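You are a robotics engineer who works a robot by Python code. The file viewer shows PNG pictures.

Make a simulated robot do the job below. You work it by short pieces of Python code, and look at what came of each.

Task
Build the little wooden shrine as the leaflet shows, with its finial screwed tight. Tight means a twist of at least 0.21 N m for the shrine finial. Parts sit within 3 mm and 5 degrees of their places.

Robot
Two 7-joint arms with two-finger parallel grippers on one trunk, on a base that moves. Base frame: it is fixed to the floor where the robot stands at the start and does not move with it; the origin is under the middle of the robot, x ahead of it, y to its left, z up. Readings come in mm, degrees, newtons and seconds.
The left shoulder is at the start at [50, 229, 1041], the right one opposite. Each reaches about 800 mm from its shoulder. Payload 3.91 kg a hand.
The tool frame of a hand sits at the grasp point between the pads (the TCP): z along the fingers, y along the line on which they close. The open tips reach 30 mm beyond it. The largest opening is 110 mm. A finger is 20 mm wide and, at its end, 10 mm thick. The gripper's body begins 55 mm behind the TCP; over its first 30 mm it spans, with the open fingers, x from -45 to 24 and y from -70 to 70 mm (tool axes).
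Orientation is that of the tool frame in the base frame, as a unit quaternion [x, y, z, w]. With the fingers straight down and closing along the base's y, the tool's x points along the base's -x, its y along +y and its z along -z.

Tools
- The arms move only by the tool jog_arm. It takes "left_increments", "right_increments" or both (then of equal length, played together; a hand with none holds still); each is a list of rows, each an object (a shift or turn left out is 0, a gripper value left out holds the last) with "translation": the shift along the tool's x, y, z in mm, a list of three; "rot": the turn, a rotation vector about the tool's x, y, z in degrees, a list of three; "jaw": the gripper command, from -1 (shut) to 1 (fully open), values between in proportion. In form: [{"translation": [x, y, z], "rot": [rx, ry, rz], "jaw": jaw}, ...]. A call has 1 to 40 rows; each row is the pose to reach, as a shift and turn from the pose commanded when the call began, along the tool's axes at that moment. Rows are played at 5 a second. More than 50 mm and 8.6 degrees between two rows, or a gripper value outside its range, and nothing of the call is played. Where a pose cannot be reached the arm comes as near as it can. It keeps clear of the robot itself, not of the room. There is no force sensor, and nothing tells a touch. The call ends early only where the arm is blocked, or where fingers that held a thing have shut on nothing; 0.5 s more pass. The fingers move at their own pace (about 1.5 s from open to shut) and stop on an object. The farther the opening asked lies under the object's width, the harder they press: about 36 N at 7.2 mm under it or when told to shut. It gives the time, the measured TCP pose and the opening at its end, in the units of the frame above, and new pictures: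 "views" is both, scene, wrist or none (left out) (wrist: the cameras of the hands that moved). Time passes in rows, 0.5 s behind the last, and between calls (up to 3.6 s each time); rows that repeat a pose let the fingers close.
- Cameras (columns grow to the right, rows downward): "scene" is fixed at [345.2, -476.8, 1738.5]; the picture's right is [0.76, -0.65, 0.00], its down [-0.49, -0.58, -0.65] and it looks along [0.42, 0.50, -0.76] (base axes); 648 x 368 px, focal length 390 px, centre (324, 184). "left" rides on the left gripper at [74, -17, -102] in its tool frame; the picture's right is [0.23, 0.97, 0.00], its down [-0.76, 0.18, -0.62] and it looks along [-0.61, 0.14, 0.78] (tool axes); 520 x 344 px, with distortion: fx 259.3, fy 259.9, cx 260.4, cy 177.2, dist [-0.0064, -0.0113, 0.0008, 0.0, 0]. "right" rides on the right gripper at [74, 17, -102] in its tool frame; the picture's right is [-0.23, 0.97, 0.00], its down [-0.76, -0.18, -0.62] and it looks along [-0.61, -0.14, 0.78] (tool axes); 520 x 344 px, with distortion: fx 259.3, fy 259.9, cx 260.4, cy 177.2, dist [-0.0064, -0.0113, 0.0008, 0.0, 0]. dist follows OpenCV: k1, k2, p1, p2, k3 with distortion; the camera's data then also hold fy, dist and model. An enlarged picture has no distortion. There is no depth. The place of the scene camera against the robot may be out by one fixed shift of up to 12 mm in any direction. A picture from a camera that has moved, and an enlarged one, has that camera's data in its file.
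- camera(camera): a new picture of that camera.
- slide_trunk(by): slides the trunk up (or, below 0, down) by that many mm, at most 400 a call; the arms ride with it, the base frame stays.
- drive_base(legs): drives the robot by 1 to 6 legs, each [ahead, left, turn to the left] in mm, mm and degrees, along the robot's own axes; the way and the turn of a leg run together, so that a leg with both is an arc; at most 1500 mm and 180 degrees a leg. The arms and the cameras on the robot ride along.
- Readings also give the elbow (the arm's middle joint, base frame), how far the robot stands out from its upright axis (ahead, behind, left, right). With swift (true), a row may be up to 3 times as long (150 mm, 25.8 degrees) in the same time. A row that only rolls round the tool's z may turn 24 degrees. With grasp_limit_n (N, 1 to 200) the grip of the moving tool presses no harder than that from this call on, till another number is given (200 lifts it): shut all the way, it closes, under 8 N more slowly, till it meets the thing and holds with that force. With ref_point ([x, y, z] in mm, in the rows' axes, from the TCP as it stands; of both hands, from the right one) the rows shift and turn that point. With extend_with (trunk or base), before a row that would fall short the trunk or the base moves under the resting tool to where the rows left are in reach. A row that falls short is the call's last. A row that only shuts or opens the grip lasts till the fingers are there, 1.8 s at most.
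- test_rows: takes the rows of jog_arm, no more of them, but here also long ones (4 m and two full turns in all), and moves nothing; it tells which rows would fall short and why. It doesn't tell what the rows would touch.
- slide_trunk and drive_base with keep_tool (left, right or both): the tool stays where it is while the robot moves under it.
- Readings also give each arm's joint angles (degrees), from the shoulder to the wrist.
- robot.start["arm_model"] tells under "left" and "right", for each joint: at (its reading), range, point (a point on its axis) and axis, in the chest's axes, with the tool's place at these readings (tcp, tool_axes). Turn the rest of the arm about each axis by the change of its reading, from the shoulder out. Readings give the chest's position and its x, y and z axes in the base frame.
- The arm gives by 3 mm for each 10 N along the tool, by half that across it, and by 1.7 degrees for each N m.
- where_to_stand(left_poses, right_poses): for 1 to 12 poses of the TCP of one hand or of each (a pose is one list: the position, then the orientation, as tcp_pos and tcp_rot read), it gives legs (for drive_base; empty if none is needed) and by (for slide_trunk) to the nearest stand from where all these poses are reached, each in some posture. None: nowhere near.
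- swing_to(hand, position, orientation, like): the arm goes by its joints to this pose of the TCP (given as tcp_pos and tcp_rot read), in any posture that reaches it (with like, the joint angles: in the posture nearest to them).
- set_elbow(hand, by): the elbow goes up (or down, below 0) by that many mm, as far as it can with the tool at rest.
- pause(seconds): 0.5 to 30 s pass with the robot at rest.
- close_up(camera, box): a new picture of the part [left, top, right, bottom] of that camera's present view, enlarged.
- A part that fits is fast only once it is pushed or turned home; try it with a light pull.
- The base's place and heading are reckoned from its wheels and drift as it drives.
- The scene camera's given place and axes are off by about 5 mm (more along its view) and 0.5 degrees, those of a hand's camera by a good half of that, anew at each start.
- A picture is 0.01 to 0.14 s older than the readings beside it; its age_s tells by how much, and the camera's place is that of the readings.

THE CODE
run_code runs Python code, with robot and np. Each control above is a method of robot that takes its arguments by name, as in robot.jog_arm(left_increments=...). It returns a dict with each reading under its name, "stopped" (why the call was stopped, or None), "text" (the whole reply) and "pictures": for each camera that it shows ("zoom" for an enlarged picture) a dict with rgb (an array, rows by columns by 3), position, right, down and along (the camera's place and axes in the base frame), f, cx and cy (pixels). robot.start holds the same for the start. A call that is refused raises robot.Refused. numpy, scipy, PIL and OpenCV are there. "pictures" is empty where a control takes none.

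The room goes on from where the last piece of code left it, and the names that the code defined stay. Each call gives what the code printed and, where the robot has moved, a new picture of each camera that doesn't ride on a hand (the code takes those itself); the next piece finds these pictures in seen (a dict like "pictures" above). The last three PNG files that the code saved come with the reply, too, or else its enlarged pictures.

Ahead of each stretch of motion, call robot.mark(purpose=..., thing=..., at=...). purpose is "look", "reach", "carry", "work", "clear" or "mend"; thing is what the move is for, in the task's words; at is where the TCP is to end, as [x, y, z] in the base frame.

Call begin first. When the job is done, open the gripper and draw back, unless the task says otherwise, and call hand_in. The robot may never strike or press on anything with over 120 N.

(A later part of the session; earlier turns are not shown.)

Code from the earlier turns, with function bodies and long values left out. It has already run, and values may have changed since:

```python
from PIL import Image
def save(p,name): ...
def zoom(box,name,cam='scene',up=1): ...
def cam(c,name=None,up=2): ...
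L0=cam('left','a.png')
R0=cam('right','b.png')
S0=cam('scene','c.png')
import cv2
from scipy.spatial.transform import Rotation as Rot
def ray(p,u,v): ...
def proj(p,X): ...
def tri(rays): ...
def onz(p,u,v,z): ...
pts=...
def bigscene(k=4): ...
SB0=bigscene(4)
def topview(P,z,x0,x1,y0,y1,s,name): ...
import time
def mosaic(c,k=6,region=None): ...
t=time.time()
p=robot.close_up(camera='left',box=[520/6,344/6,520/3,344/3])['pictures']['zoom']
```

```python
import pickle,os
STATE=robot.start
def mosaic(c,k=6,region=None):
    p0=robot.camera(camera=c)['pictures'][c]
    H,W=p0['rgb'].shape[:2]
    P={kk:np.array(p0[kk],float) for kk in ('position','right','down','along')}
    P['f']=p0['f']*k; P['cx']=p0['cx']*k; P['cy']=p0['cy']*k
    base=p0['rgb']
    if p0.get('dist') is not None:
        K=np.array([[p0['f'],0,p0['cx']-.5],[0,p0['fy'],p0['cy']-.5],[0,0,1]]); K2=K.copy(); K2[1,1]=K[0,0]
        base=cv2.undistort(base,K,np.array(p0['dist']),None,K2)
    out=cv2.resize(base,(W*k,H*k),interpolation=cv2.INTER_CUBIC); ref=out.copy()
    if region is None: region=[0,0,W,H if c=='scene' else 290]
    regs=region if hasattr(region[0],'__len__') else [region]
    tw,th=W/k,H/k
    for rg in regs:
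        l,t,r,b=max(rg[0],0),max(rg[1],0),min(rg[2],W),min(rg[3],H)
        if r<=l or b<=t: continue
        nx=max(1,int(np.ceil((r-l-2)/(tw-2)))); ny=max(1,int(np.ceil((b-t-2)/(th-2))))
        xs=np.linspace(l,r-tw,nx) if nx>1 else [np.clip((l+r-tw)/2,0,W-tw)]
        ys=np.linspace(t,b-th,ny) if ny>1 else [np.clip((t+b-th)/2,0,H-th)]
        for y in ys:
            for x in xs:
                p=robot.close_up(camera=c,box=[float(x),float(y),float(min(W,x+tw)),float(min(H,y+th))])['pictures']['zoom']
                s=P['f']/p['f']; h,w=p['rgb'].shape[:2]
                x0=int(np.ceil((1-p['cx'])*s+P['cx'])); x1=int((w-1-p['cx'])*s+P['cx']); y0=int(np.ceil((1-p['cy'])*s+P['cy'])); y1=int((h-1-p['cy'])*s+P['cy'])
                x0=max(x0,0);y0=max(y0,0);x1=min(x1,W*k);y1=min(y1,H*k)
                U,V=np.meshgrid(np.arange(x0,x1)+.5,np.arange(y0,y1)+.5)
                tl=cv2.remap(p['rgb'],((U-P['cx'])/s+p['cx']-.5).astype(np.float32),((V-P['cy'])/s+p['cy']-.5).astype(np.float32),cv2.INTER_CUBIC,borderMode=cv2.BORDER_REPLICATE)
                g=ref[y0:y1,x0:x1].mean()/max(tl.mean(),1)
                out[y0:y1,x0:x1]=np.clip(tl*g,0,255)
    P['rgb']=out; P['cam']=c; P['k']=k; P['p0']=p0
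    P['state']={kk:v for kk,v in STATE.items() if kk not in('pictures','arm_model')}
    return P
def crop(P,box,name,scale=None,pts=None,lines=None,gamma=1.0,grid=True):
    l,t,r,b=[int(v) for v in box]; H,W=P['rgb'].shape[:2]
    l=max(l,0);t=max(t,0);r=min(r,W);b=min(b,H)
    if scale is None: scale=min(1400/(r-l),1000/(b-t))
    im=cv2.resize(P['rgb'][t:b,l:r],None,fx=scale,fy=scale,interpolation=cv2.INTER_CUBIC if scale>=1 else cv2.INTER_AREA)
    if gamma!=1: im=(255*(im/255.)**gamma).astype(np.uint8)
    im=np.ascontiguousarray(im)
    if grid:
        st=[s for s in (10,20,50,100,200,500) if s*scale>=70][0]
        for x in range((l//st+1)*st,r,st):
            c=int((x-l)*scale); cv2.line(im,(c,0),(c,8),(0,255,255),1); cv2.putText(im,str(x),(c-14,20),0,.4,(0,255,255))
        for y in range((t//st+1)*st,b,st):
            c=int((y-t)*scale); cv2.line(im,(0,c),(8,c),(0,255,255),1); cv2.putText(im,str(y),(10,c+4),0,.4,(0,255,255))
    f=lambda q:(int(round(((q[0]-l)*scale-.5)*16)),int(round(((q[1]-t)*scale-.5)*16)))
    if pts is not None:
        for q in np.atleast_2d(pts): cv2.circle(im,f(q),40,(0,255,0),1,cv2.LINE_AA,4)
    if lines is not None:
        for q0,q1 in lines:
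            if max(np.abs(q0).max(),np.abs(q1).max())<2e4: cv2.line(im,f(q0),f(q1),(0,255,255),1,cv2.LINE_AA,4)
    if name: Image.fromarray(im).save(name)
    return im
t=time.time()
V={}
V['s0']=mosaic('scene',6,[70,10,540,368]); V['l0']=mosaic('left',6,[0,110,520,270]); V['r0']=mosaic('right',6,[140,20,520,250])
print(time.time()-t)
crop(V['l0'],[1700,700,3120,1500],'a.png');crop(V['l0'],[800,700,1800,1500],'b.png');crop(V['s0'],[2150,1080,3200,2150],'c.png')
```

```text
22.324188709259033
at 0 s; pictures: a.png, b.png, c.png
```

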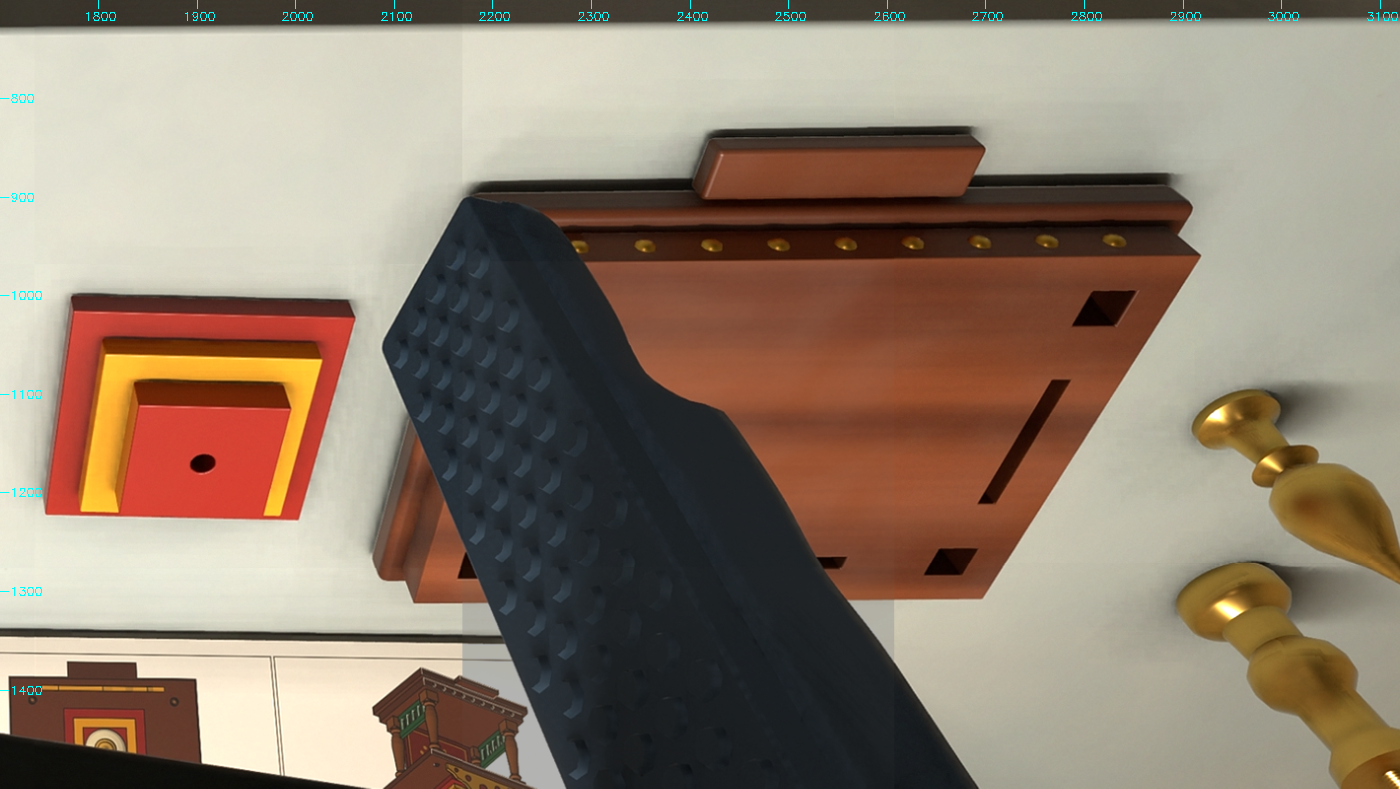

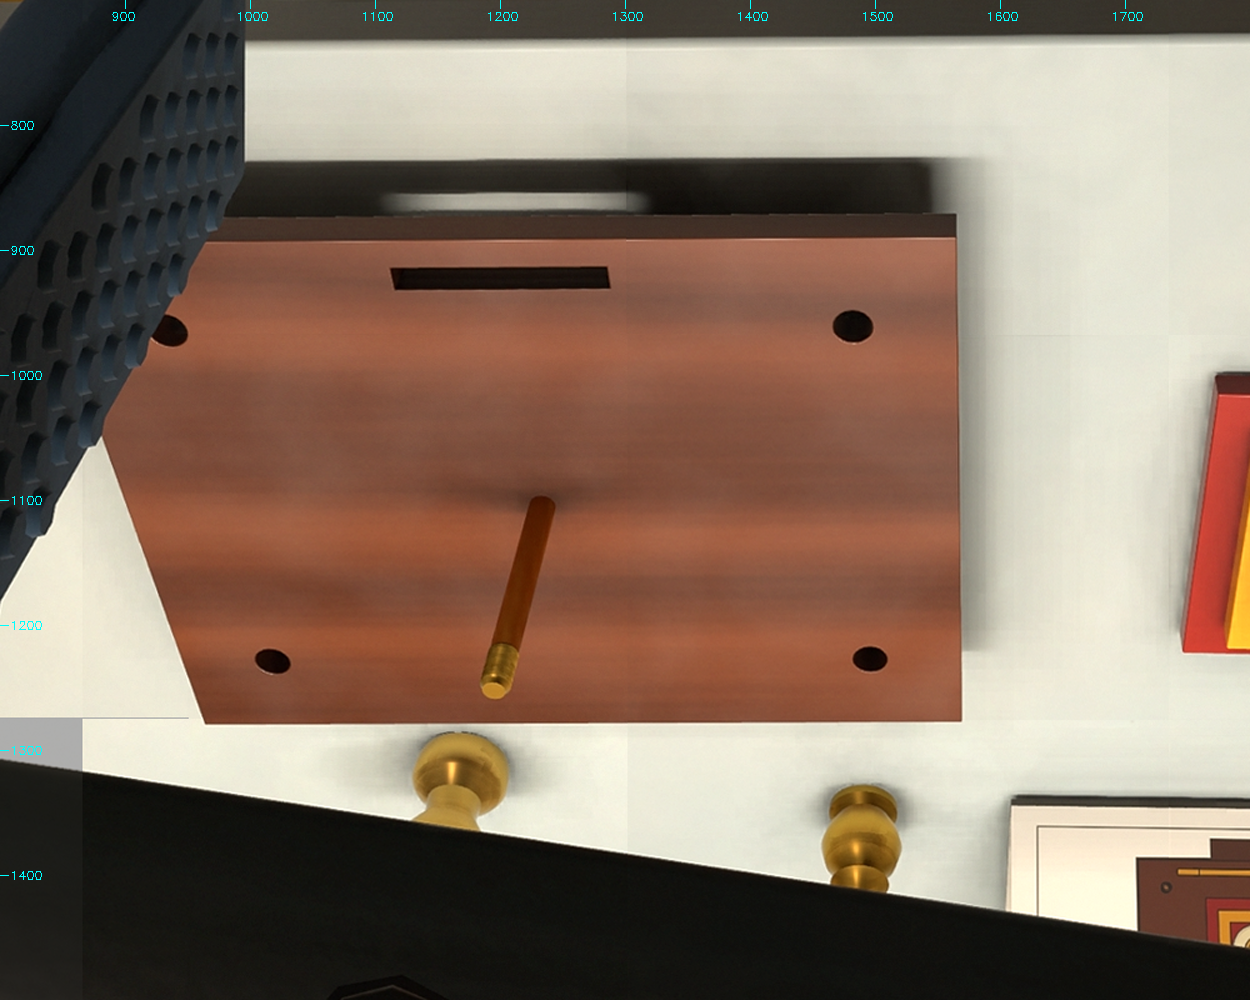

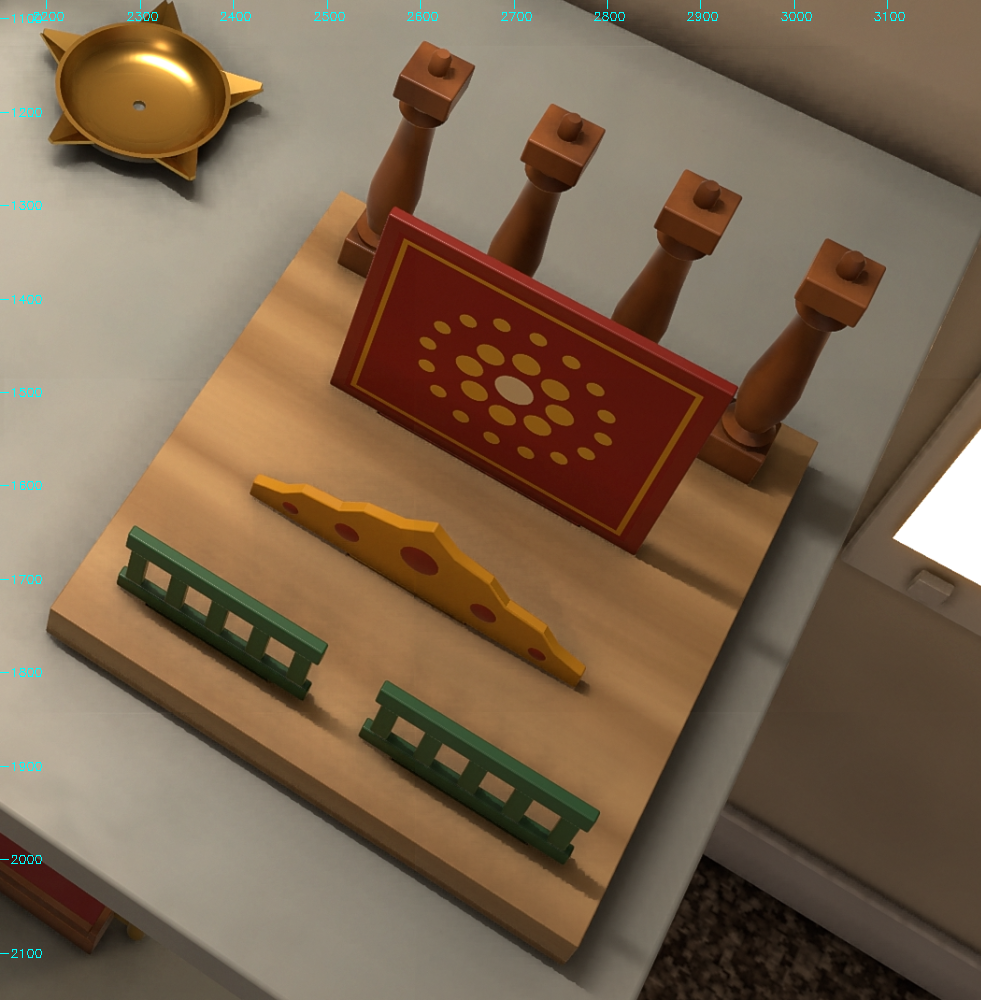

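```python
crop(V['s0'],[680,600,1400,1080],'a.png');crop(V['s0'],[1180,850,1880,1450],'b.png');crop(V['r0'],[2000,400,3050,1250],'c.png')
```

```text
at 0 s; pictures: a.png, b.png, c.png
```

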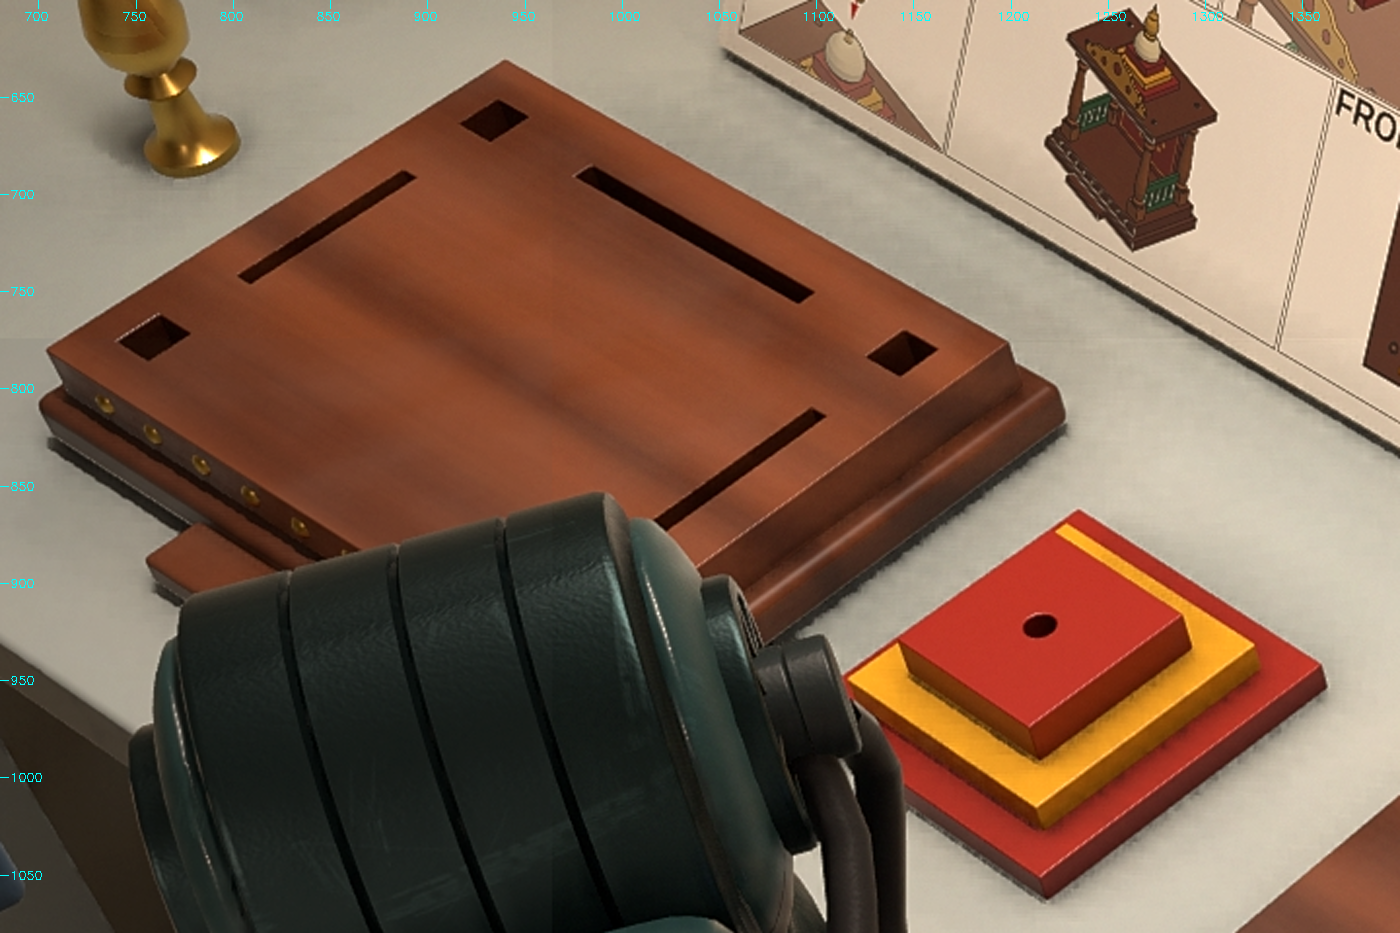

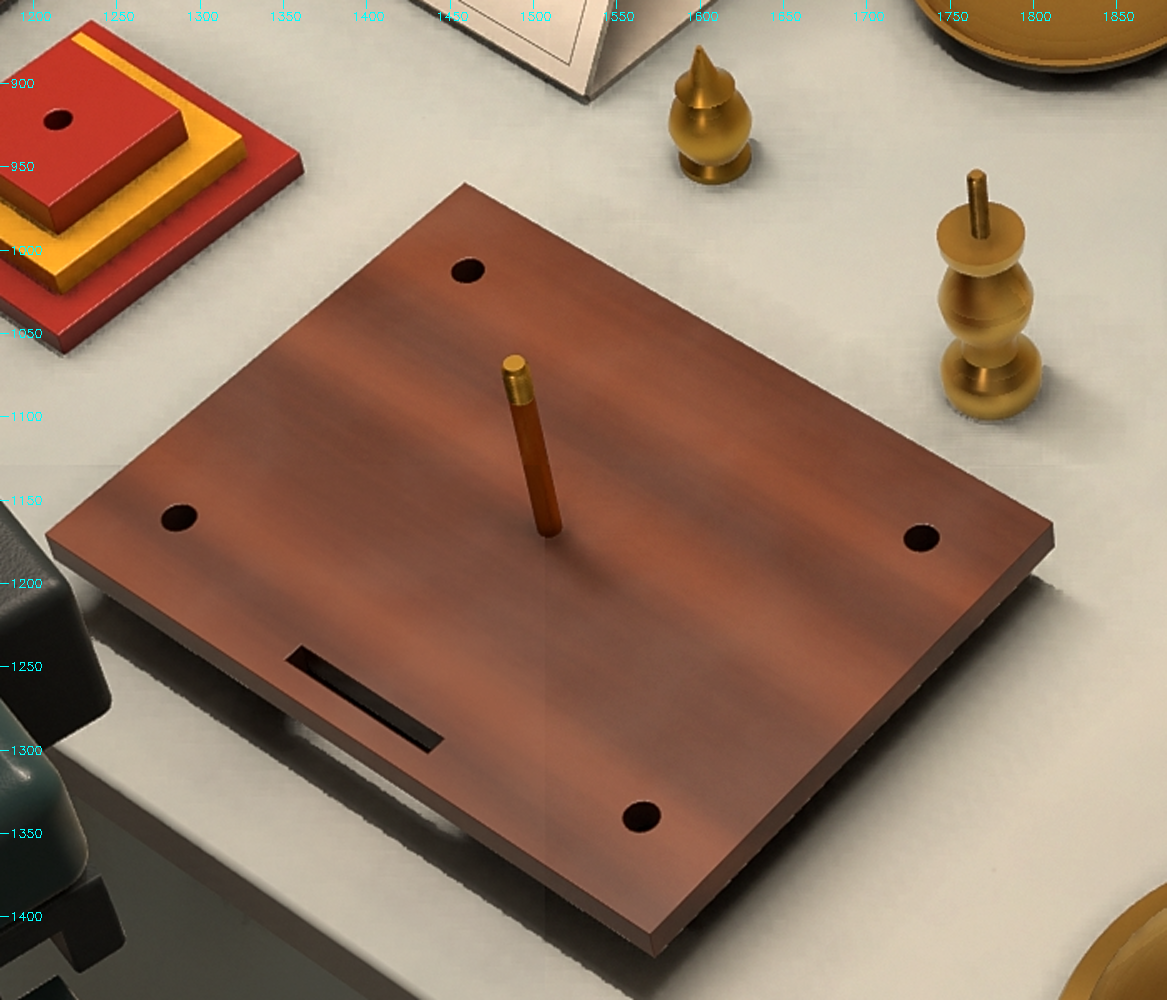

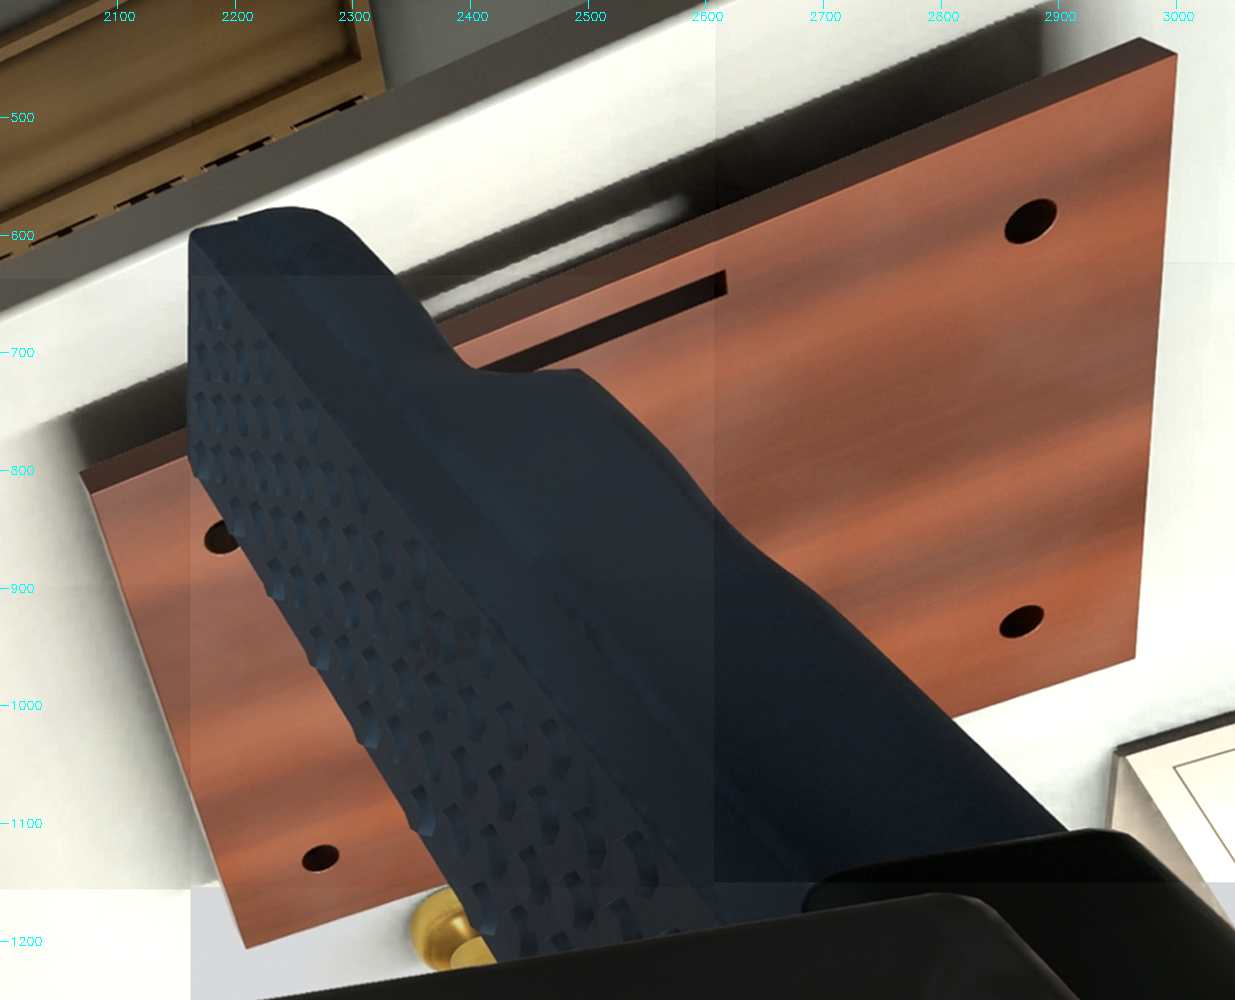

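```python
crop(V['r0'],[850,900,1950,1500],'a.png');crop(V['s0'],[1650,400,2450,1150],'b.png');crop(V['l0'],[0,700,700,1450],'c.png')
```

```text
at 0 s; pictures: a.png, b.png, c.png
```

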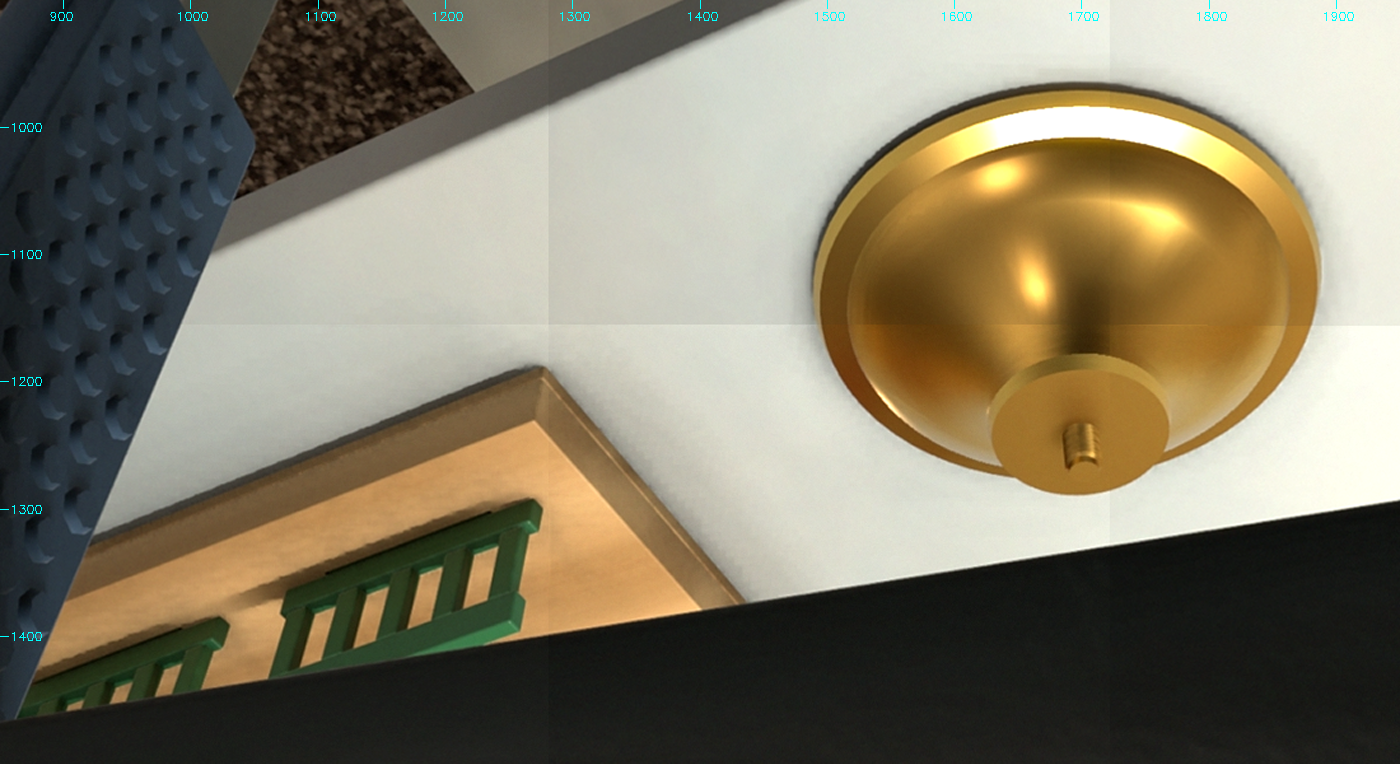

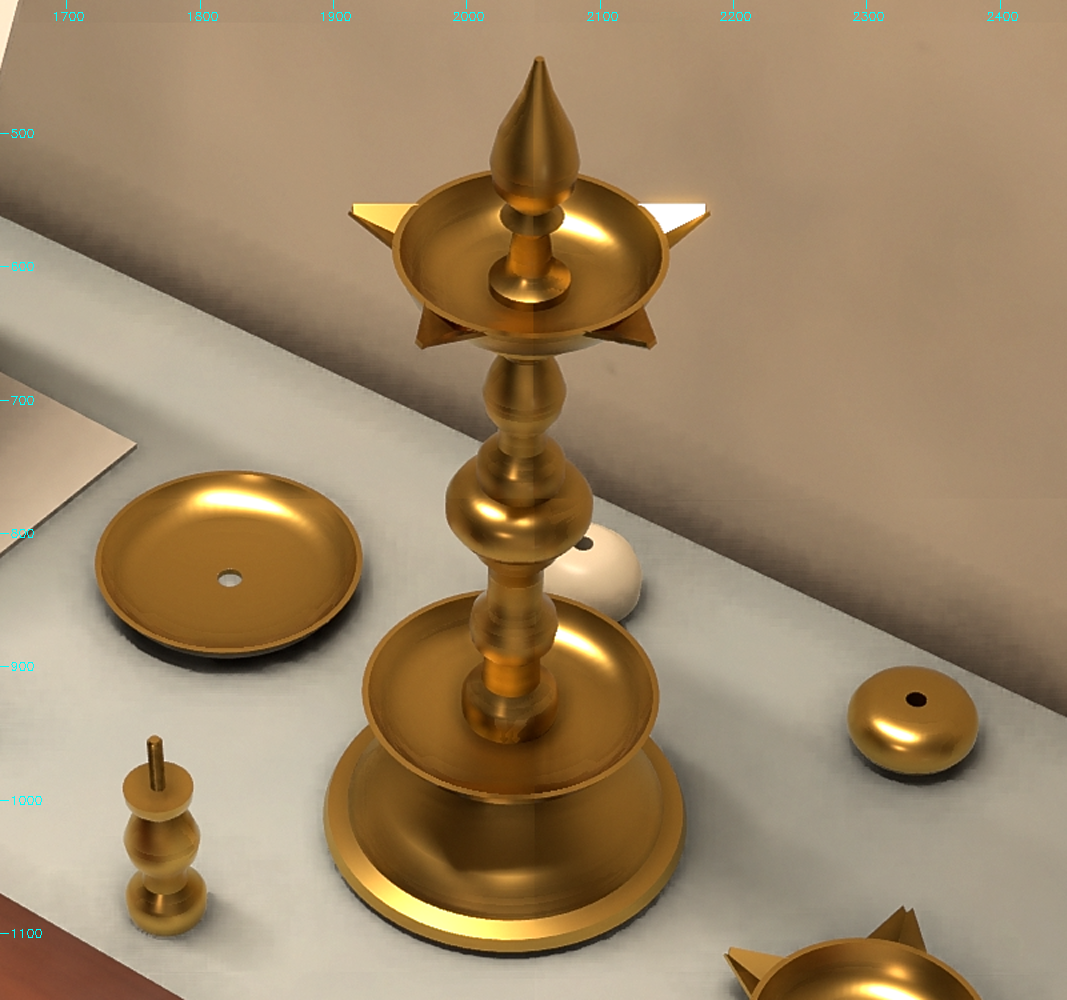

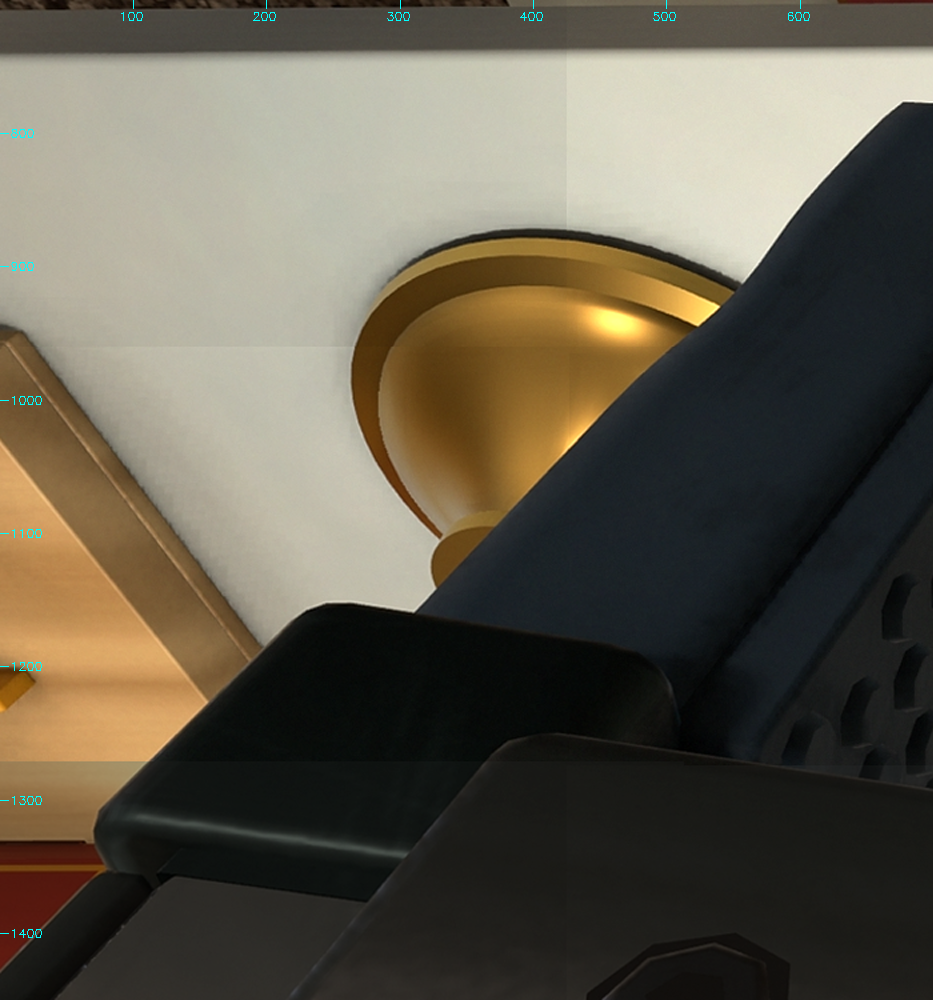

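```python
src=r'''
import re
PAR={}; PRI={}; OBS=[]; OBJ={}
def par(n,v,s,force=False):
    if force or n not in PAR: PAR[n]=float(v); PRI[n]=(float(v),float(s))
AX=['x','y','z','rx','ry','rz']
def par6(n,v,s,force=False):
    for a,vv,ss in zip(AX,v,s): par(n+'.'+a,vv,ss,force)
def get6(n): return np.array([PAR[n+'.'+a] for a in AX])
def T6(v):
    T=np.eye(4); T[:3,3]=v[:3]; T[:3,:3]=Rot.from_euler('xyz',v[3:],degrees=True).as_matrix(); return T
def v6(T): return np.r_[T[:3,3],Rot.from_matrix(T[:3,:3]).as_euler('xyz',degrees=True)]
def Tpq(p,q):
    T=np.eye(4); T[:3,3]=p; T[:3,:3]=Rot.from_quat(q).as_matrix(); return T
inv=np.linalg.inv
def camT(P):
    T=np.eye(4); M=np.stack([P['right'],P['down'],P['along']],1); u,s,vt=np.linalg.svd(M); T[:3,:3]=u@vt; T[:3,3]=P['position']; return T
def addview(n,st):
    V[n]['st']=st
    par6('v_'+n,[0]*6,[.25,.25,.25,.06,.06,.06])
    par6('st%d'%st,[0]*6,[1e-3]*6 if st==0 else [30,30,.3,.03,.03,2])
def obj(n,v,s=(50,50,50,.01,.01,20),pre=None,force=False):
    # pre: name of a view whose (true) camera frame carries the object
    OBJ[n]=pre; par6('o_'+n,v,s,force)
def Wcam(n): return T6(get6('st%d'%V[n]['st']))@camT(V[n])@T6(get6('v_'+n))@T6(get6('c_'+V[n]['cam']))
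def CV(n):
    T=Wcam(n); P=dict(V[n]); P.update(position=T[:3,3],right=T[:3,0],down=T[:3,1],along=T[:3,2]); return P
def toolW(vn,h):
    # true tool pose of hand h at the time of view vn
    P=V[vn]; S=T6(get6('st%d'%P['st'])); hv=P.get('mate',{}).get(h)
    if P['cam']==h: hv=vn
    if hv: return S@camT(V[hv])@T6(get6('v_'+hv))@inv(TC[h])
    return S@Tpq(P['state'][h+'_tcp_pos'],P['state'][h+'_tcp_rot'])
def Wobj(o,vn=None):
    if OBJ[o] is None: return T6(get6('o_'+o))
    if isinstance(OBJ[o],str): return Wobj(OBJ[o],vn)@T6(get6('o_'+o))
    h,G=OBJ[o]; return toolW(vn,h)@G@T6(get6('o_'+o))
_cc={}
def ev(e):
    if not isinstance(e,str): return np.array(e,float)
    if e not in _cc: _cc[e]=compile(e,'e','eval')
    return np.array(eval(_cc[e],{},PAR),float)
def odeps(o,vn):
    d=['o_%s.%s'%(o,a) for a in AX]
    if isinstance(OBJ[o],str): d+=odeps(OBJ[o],vn)
    elif OBJ[o] is not None:
        hv=V[vn].get('mate',{}).get(OBJ[o][0])
        if hv: d+=['v_%s.%s'%(hv,a) for a in AX]
    return d
def gres(vn,o,obs):
    P=V[vn]; M=inv(Wcam(vn))@Wobj(o,vn); R=M[:3,:3]; t=M[:3,3]; f=P['f']; c=np.array([P['cx'],P['cy']]); out=[]
    for ob in obs:
        A=R@ev(ob['a'])+t
        if ob.get('b') is None: out.append((A[:2]/A[2]*f+c-ob['uv'])/ob['s'])
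        else:
            B=R@ev(ob['b'])+t; n=np.array([A[1]*B[2]-A[2]*B[1],A[2]*B[0]-A[0]*B[2],A[0]*B[1]-A[1]*B[0]]); n/=np.hypot(n[0],n[1])
            out.append(((ob['uv']-c)@n[:2]+f*n[2])/ob['s'])
    return np.concatenate(out)
def solve(it=5,only=None,verbose=True,views=None):
    global COV
    G={}
    for ob in OBS:
        if views is None or ob['v'] in views: G.setdefault((ob['v'],ob['o']),[]).append(ob)
    names=[n for n in PAR if PRI[n][1]>2e-3 and (only is None or any(n.startswith(o) for o in only))]; ix={n:i for i,n in enumerate(names)}
    D={}
    for (vn,o),obs in G.items():
        d=set(odeps(o,vn))
        for pre in ('v_'+vn,'st%d'%V[vn]['st'],'c_'+V[vn]['cam']): d|={pre+'.'+a for a in AX}
        for ob in obs:
            for e in (ob['a'],ob.get('b')):
                if isinstance(e,str): d|=set(re.findall(r'[A-Za-z_]\w*',e))
        D[vn,o]=[n for n in d if n in ix]
    for k in range(it):
        w=np.array([1/PRI[n][1]**2 for n in names]); H=np.diag(w); g=w*np.array([PAR[n]-PRI[n][0] for n in names])
        for key,obs in G.items():
            if not D[key]: continue
            r=gres(*key,obs); J=[]
            for n in D[key]:
                PAR[n]+=1e-4; J.append((gres(*key,obs)-r)/1e-4); PAR[n]-=1e-4
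            J=np.array(J).T; ww=np.ones_like(r) if k==0 and it>2 else np.minimum(1,1.5/np.maximum(np.abs(r),1e-9))
            ii=[ix[n] for n in D[key]]; H[np.ix_(ii,ii)]+=J.T@(J*ww[:,None]); g[ii]+=J.T@(r*ww)
        dx=-np.linalg.solve(H,g)
        for n,d in zip(names,dx): PAR[n]+=d
        if k>0 and np.abs(dx).max()<5e-3: break
    C=inv(H); COV={n:np.sqrt(C[i,i]) for n,i in ix.items()}
    if verbose:
        print('; '.join('%s/%s %.1f(%d)'%(k[0],k[1],np.sqrt(np.mean(gres(*k,o)**2)),len(o)) for k,o in G.items() if D[k] and (verbose is True or k[0] in verbose)))
def show(*pre):
    for p in pre:
        if p+'.x' in PAR: print(p,get6(p),'+-',np.array([COV.get(p+'.'+a,0) for a in AX]))
        else: print(' '.join('%s=%.2f(%.2f)'%(n,PAR[n],COV.get(n,0)) for n in p.split()))
def boxmap(vn,box):
    l,t,r,b=[int(v) for v in box]; H,W=V[vn]['rgb'].shape[:2]; l=max(l,0);t=max(t,0);r=min(r,W);b=min(b,H)
    s=min(1400/(r-l),1000/(b-t)); return lambda q:np.array(q,float)/s+[l,t]
def picks(vn,box,o,d,s=1.5):
    m=boxmap(vn,box)
    for e,q in d.items(): OBS.append(dict(v=vn,o=o,a=e,uv=m(q),s=s,man=True))
def W3(o,e,vn=None): T=Wobj(o,vn); return T[:3,:3]@ev(e)+T[:3,3]
def rect(x0,x1,y0,y1,z):
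    # FL, BL, BR, FR
    return ['%s,%s,%s'%(x0,y1,z),'%s,%s,%s'%(x1,y1,z),'%s,%s,%s'%(x1,y0,z),'%s,%s,%s'%(x0,y0,z)]
def crect(cx,cy,hx,hy,z='0'): return rect('%s-%s'%(cx,hx),'%s+%s'%(cx,hx),'%s-%s'%(cy,hy),'%s+%s'%(cy,hy),z)
def loop(c): return [(c[i],c[(i+1)%len(c)]) for i in range(len(c))]
def Z(c,q): return {a:b for a,b in zip(c,q) if b is not None}
'''
exec(src)
par6('c_scene',[0]*6,[8,8,10,.5,.5,.5]); par6('c_left',[0]*6,[2.5,2.5,3.5,.3,.3,.3]); par6('c_right',[0]*6,[2.5,2.5,3.5,.3,.3,.3])
TC={'left':inv(Tpq(STATE['left_tcp_pos'],STATE['left_tcp_rot']))@camT(L0),'right':inv(Tpq(STATE['right_tcp_pos'],STATE['right_tcp_rot']))@camT(R0)}
print(TC)
for n in V: addview(n,0)
for n,v in dict(px=80,py=110,hx=62,hy=92,hs=7,sy=92,sl=33,sw=3,bx=62,bl=45,bw=4,rx=92,ry=122,rt=10,cx=80,cl=30,cw=4,rh=70,t1x=48,t1y=48,t2x=36,t2y=36,t3x=25,t3y=25,t1h=10,t2h=20,t3h=35,kx=140,ky=125,kt=20).items(): par(n,v,20)
obj('plinth',[570,650,850,0,0,14]);obj('roof',[665,228,830,0,0,14],(50,50,50,.3,.3,20));obj('tier',[633,470,805,0,0,14]);obj('rack',[870,-300,830,0,0,14])
PL=dict(top=crect(0,0,'px','py'),FL=crect('-hx','hy','hs','hs'),BL=crect('hx','hy','hs','hs'),BR=crect('hx','-hy','hs','hs'),FR=crect('-hx','-hy','hs','hs'),L=crect(0,'sy','sl','sw'),R=crect(0,'-sy','sl','sw'),B=crect('bx',0,'bw','bl'))
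RF=dict(top=crect(0,0,'rx','ry'),bot=crect(0,0,'rx','ry','-rt'),holes=crect(0,0,'hx','hy'),slot=crect('-cx',0,'cw','cl'))
TI={i:crect(0,0,'t%dx'%i,'t%dy'%i,'t%dh'%i) for i in (1,2,3)}; TI[0]=crect(0,0,'t1x','t1y')
RK=crect(0,0,'kx','ky')
N=None
b=[680,600,1400,1080]
picks('s0',b,'plinth',{**Z(PL['top'],[(47,349),(505,60),(1009,342)]),**Z(PL['FL'],[(118,341),(158,315),(190,334),(149,361)]),**Z(PL['BL'],[(461,123),(498,99),(529,117),(492,142)]),**Z(PL['BR'],[(866,357),(903,330),(938,349),(901,376)]),**Z(PL['L'],[(238,276),(402,170),(416,178),(250,284)]),**Z(PL['B'],[(575,177),(593,165),(814,293),(797,304)]),**Z(PL['R'],[N,(811,407),(826,415)])},1)
picks('s0',b,'tier',{**Z(TI[3],[(898,641),N,(1184,614),(1030,727)]),'0,0,t3h':(1040,626),**Z(TI[2],[(846,678),(1066,523),(1254,646),(1037,807)]),**Z(TI[1],[N,(1078,510),(1321,664),(1042,877)]),**Z(TI[0],[N,N,(1327,686),(1046,899)])},1)
b=[1700,700,3120,1500]
picks('l0',b,'plinth',{**Z(PL['top'],[(1201,256),(983,598),(414,602)]),**Z(PL['FL'],[(1137,291),(1116,325),(1072,326),(1093,291)]),**Z(PL['BL'],[(977,549),(962,574),(924,575),(940,549)]),**Z(PL['L'],[(1070,380),(995,503),(978,503),(1051,380)])})
picks('l0',b,'tier',{**Z(TI[3],[(290,407),N,N,(137,405)]),'0,0,t3h':(202,463),**Z(TI[2],[(322,359),(280,516),(80,511),(103,354)]),**Z(TI[1],[(355,317),(299,520),(45,514),(72,310)])})
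picks('l0',[800,700,1800,1500],'roof',{**Z(RF['top'],[(956,238),(962,721),(205,724)]),RF['bot'][0]:(956,214),**Z(RF['holes'],[(853,326),(870,659),(273,661)]),**Z(RF['slot'],[(607,266),(610,288),(395,290),(390,268)]),'0,0,rh':(495,690)})
picks('s0',[1180,850,1880,1450],'roof',{**Z(RF['top'],[(46,535),(464,183),(1053,522),(651,935)]),**Z(RF['bot'],[N,N,(1055,545),(655,958)]),**Z(RF['holes'],[(179,517),(467,270),(921,538),(642,816)]),**Z(RF['slot'],[(285,659),(301,645),(445,738),(429,753)]),'0,0,rh':(514,362)},1)
picks('r0',[2000,400,3050,1250],'roof',{**Z(RF['top'],[(1177,54),(1135,658),(247,948),(91,494)]),**Z(RF['bot'],[(1139,37),N,N,(79,472)]),**Z(RF['holes'],[(1030,221),(1021,621),(320,858)]),**Z(RF['slot'],[(725,269),(727,293)])})
picks('s0',[2150,1080,3200,2150],'rack',Z(RK,[(50,611),(341,192),(817,442),(577,945)]),2)
picks('r0',[850,900,1950,1500],'rack',{RK[0]:(535,420)},2)
solve(10)
show('c_scene','c_left','c_right','o_plinth','o_roof','o_tier','o_rack','px py hx hy hs sy sl sw bx bl bw','rx ry rt cx cl cw rh','t1x t1y t2x t2y t3x t3y t1h t2h t3h kx ky')
```

```text
{'left': array([[   0.23,   -0.76,   -0.61,   75.  ],
       [   0.97,    0.18,    0.14,  -17.19],
       [   0.  ,   -0.62,    0.78, -102.83],
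       [   0.  ,    0.  ,    0.  ,    1.  ]]), 'right': array([[  -0.23,   -0.76,   -0.61,   72.93],
       [   0.97,   -0.18,   -0.14,   15.76],
       [   0.  ,   -0.62,    0.78, -104.87],
       [   0.  ,    0.  ,    0.  ,    1.  ]])}
s0/plinth 0.4(25); s0/tier 0.5(13); l0/plinth 0.3(15); l0/tier 0.4(11); l0/roof 0.3(12); s0/roof 0.4(15); r0/roof 0.2(11); s0/rack 0.5(4); r0/rack 0.4(1)
c_scene [ 3.24 -7.24  4.24 -0.    0.19  0.  ] +- [4.69 2.96 6.19 0.13 0.17 0.17]
c_left [-0.4  -1.25 -1.4   0.17 -0.26 -0.02] +- [2.25 1.95 2.47 0.14 0.16 0.17]
c_right [ 0.41  0.32  0.46 -0.16  0.18  0.12] +- [2.04 1.95 2.51 0.18 0.19 0.18]
o_plinth [583.02 674.31 836.73   0.    -0.    13.98] +- [3.82 5.58 4.87 0.01 0.01 0.21]
o_roof [668.65 227.06 832.13   0.04  -0.02  13.67] +- [3.9  2.46 4.63 0.13 0.15 0.2 ]
o_tier [641.05 473.33 801.83   0.     0.    11.68] +- [3.88 3.87 4.94 0.01 0.01 0.24]
o_rack [ 891.42 -298.45  823.71   -0.     -0.     13.72] +- [5.88 4.6  4.82 0.01 0.01 0.24]
px=83.88(0.81) py=114.44(1.08) hx=62.40(0.58) hy=92.64(0.83) hs=7.35(0.12) sy=92.66(0.87) sl=30.38(0.34) sw=3.23(0.21) bx=62.37(0.66) bl=50.48(0.60) bw=3.35(0.31)
rx=90.28(0.83) ry=120.65(1.07) rt=11.58(0.40) cx=78.43(0.74) cl=28.69(0.31) cw=3.34(0.17) rh=74.67(0.84)
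t1x=51.97(0.52) t1y=52.12(0.52) t2x=39.97(0.42) t2y=40.29(0.42) t3x=27.89(0.39) t3y=27.90(0.37) t1h=8.60(0.66) t2h=18.83(0.67) t3h=32.57(0.72) kx=142.68(1.42) ky=124.90(1.19)
at 0 s; pictures: none, as the robot has not moved
```

```python
crop(V['s0'],[2480,1100,3130,1700],'a.png',gamma=.7);crop(V['s0'],[2250,1560,2830,2030],'b.png',gamma=.7)
```

```text
at 0 s; pictures: a.png, b.png
```

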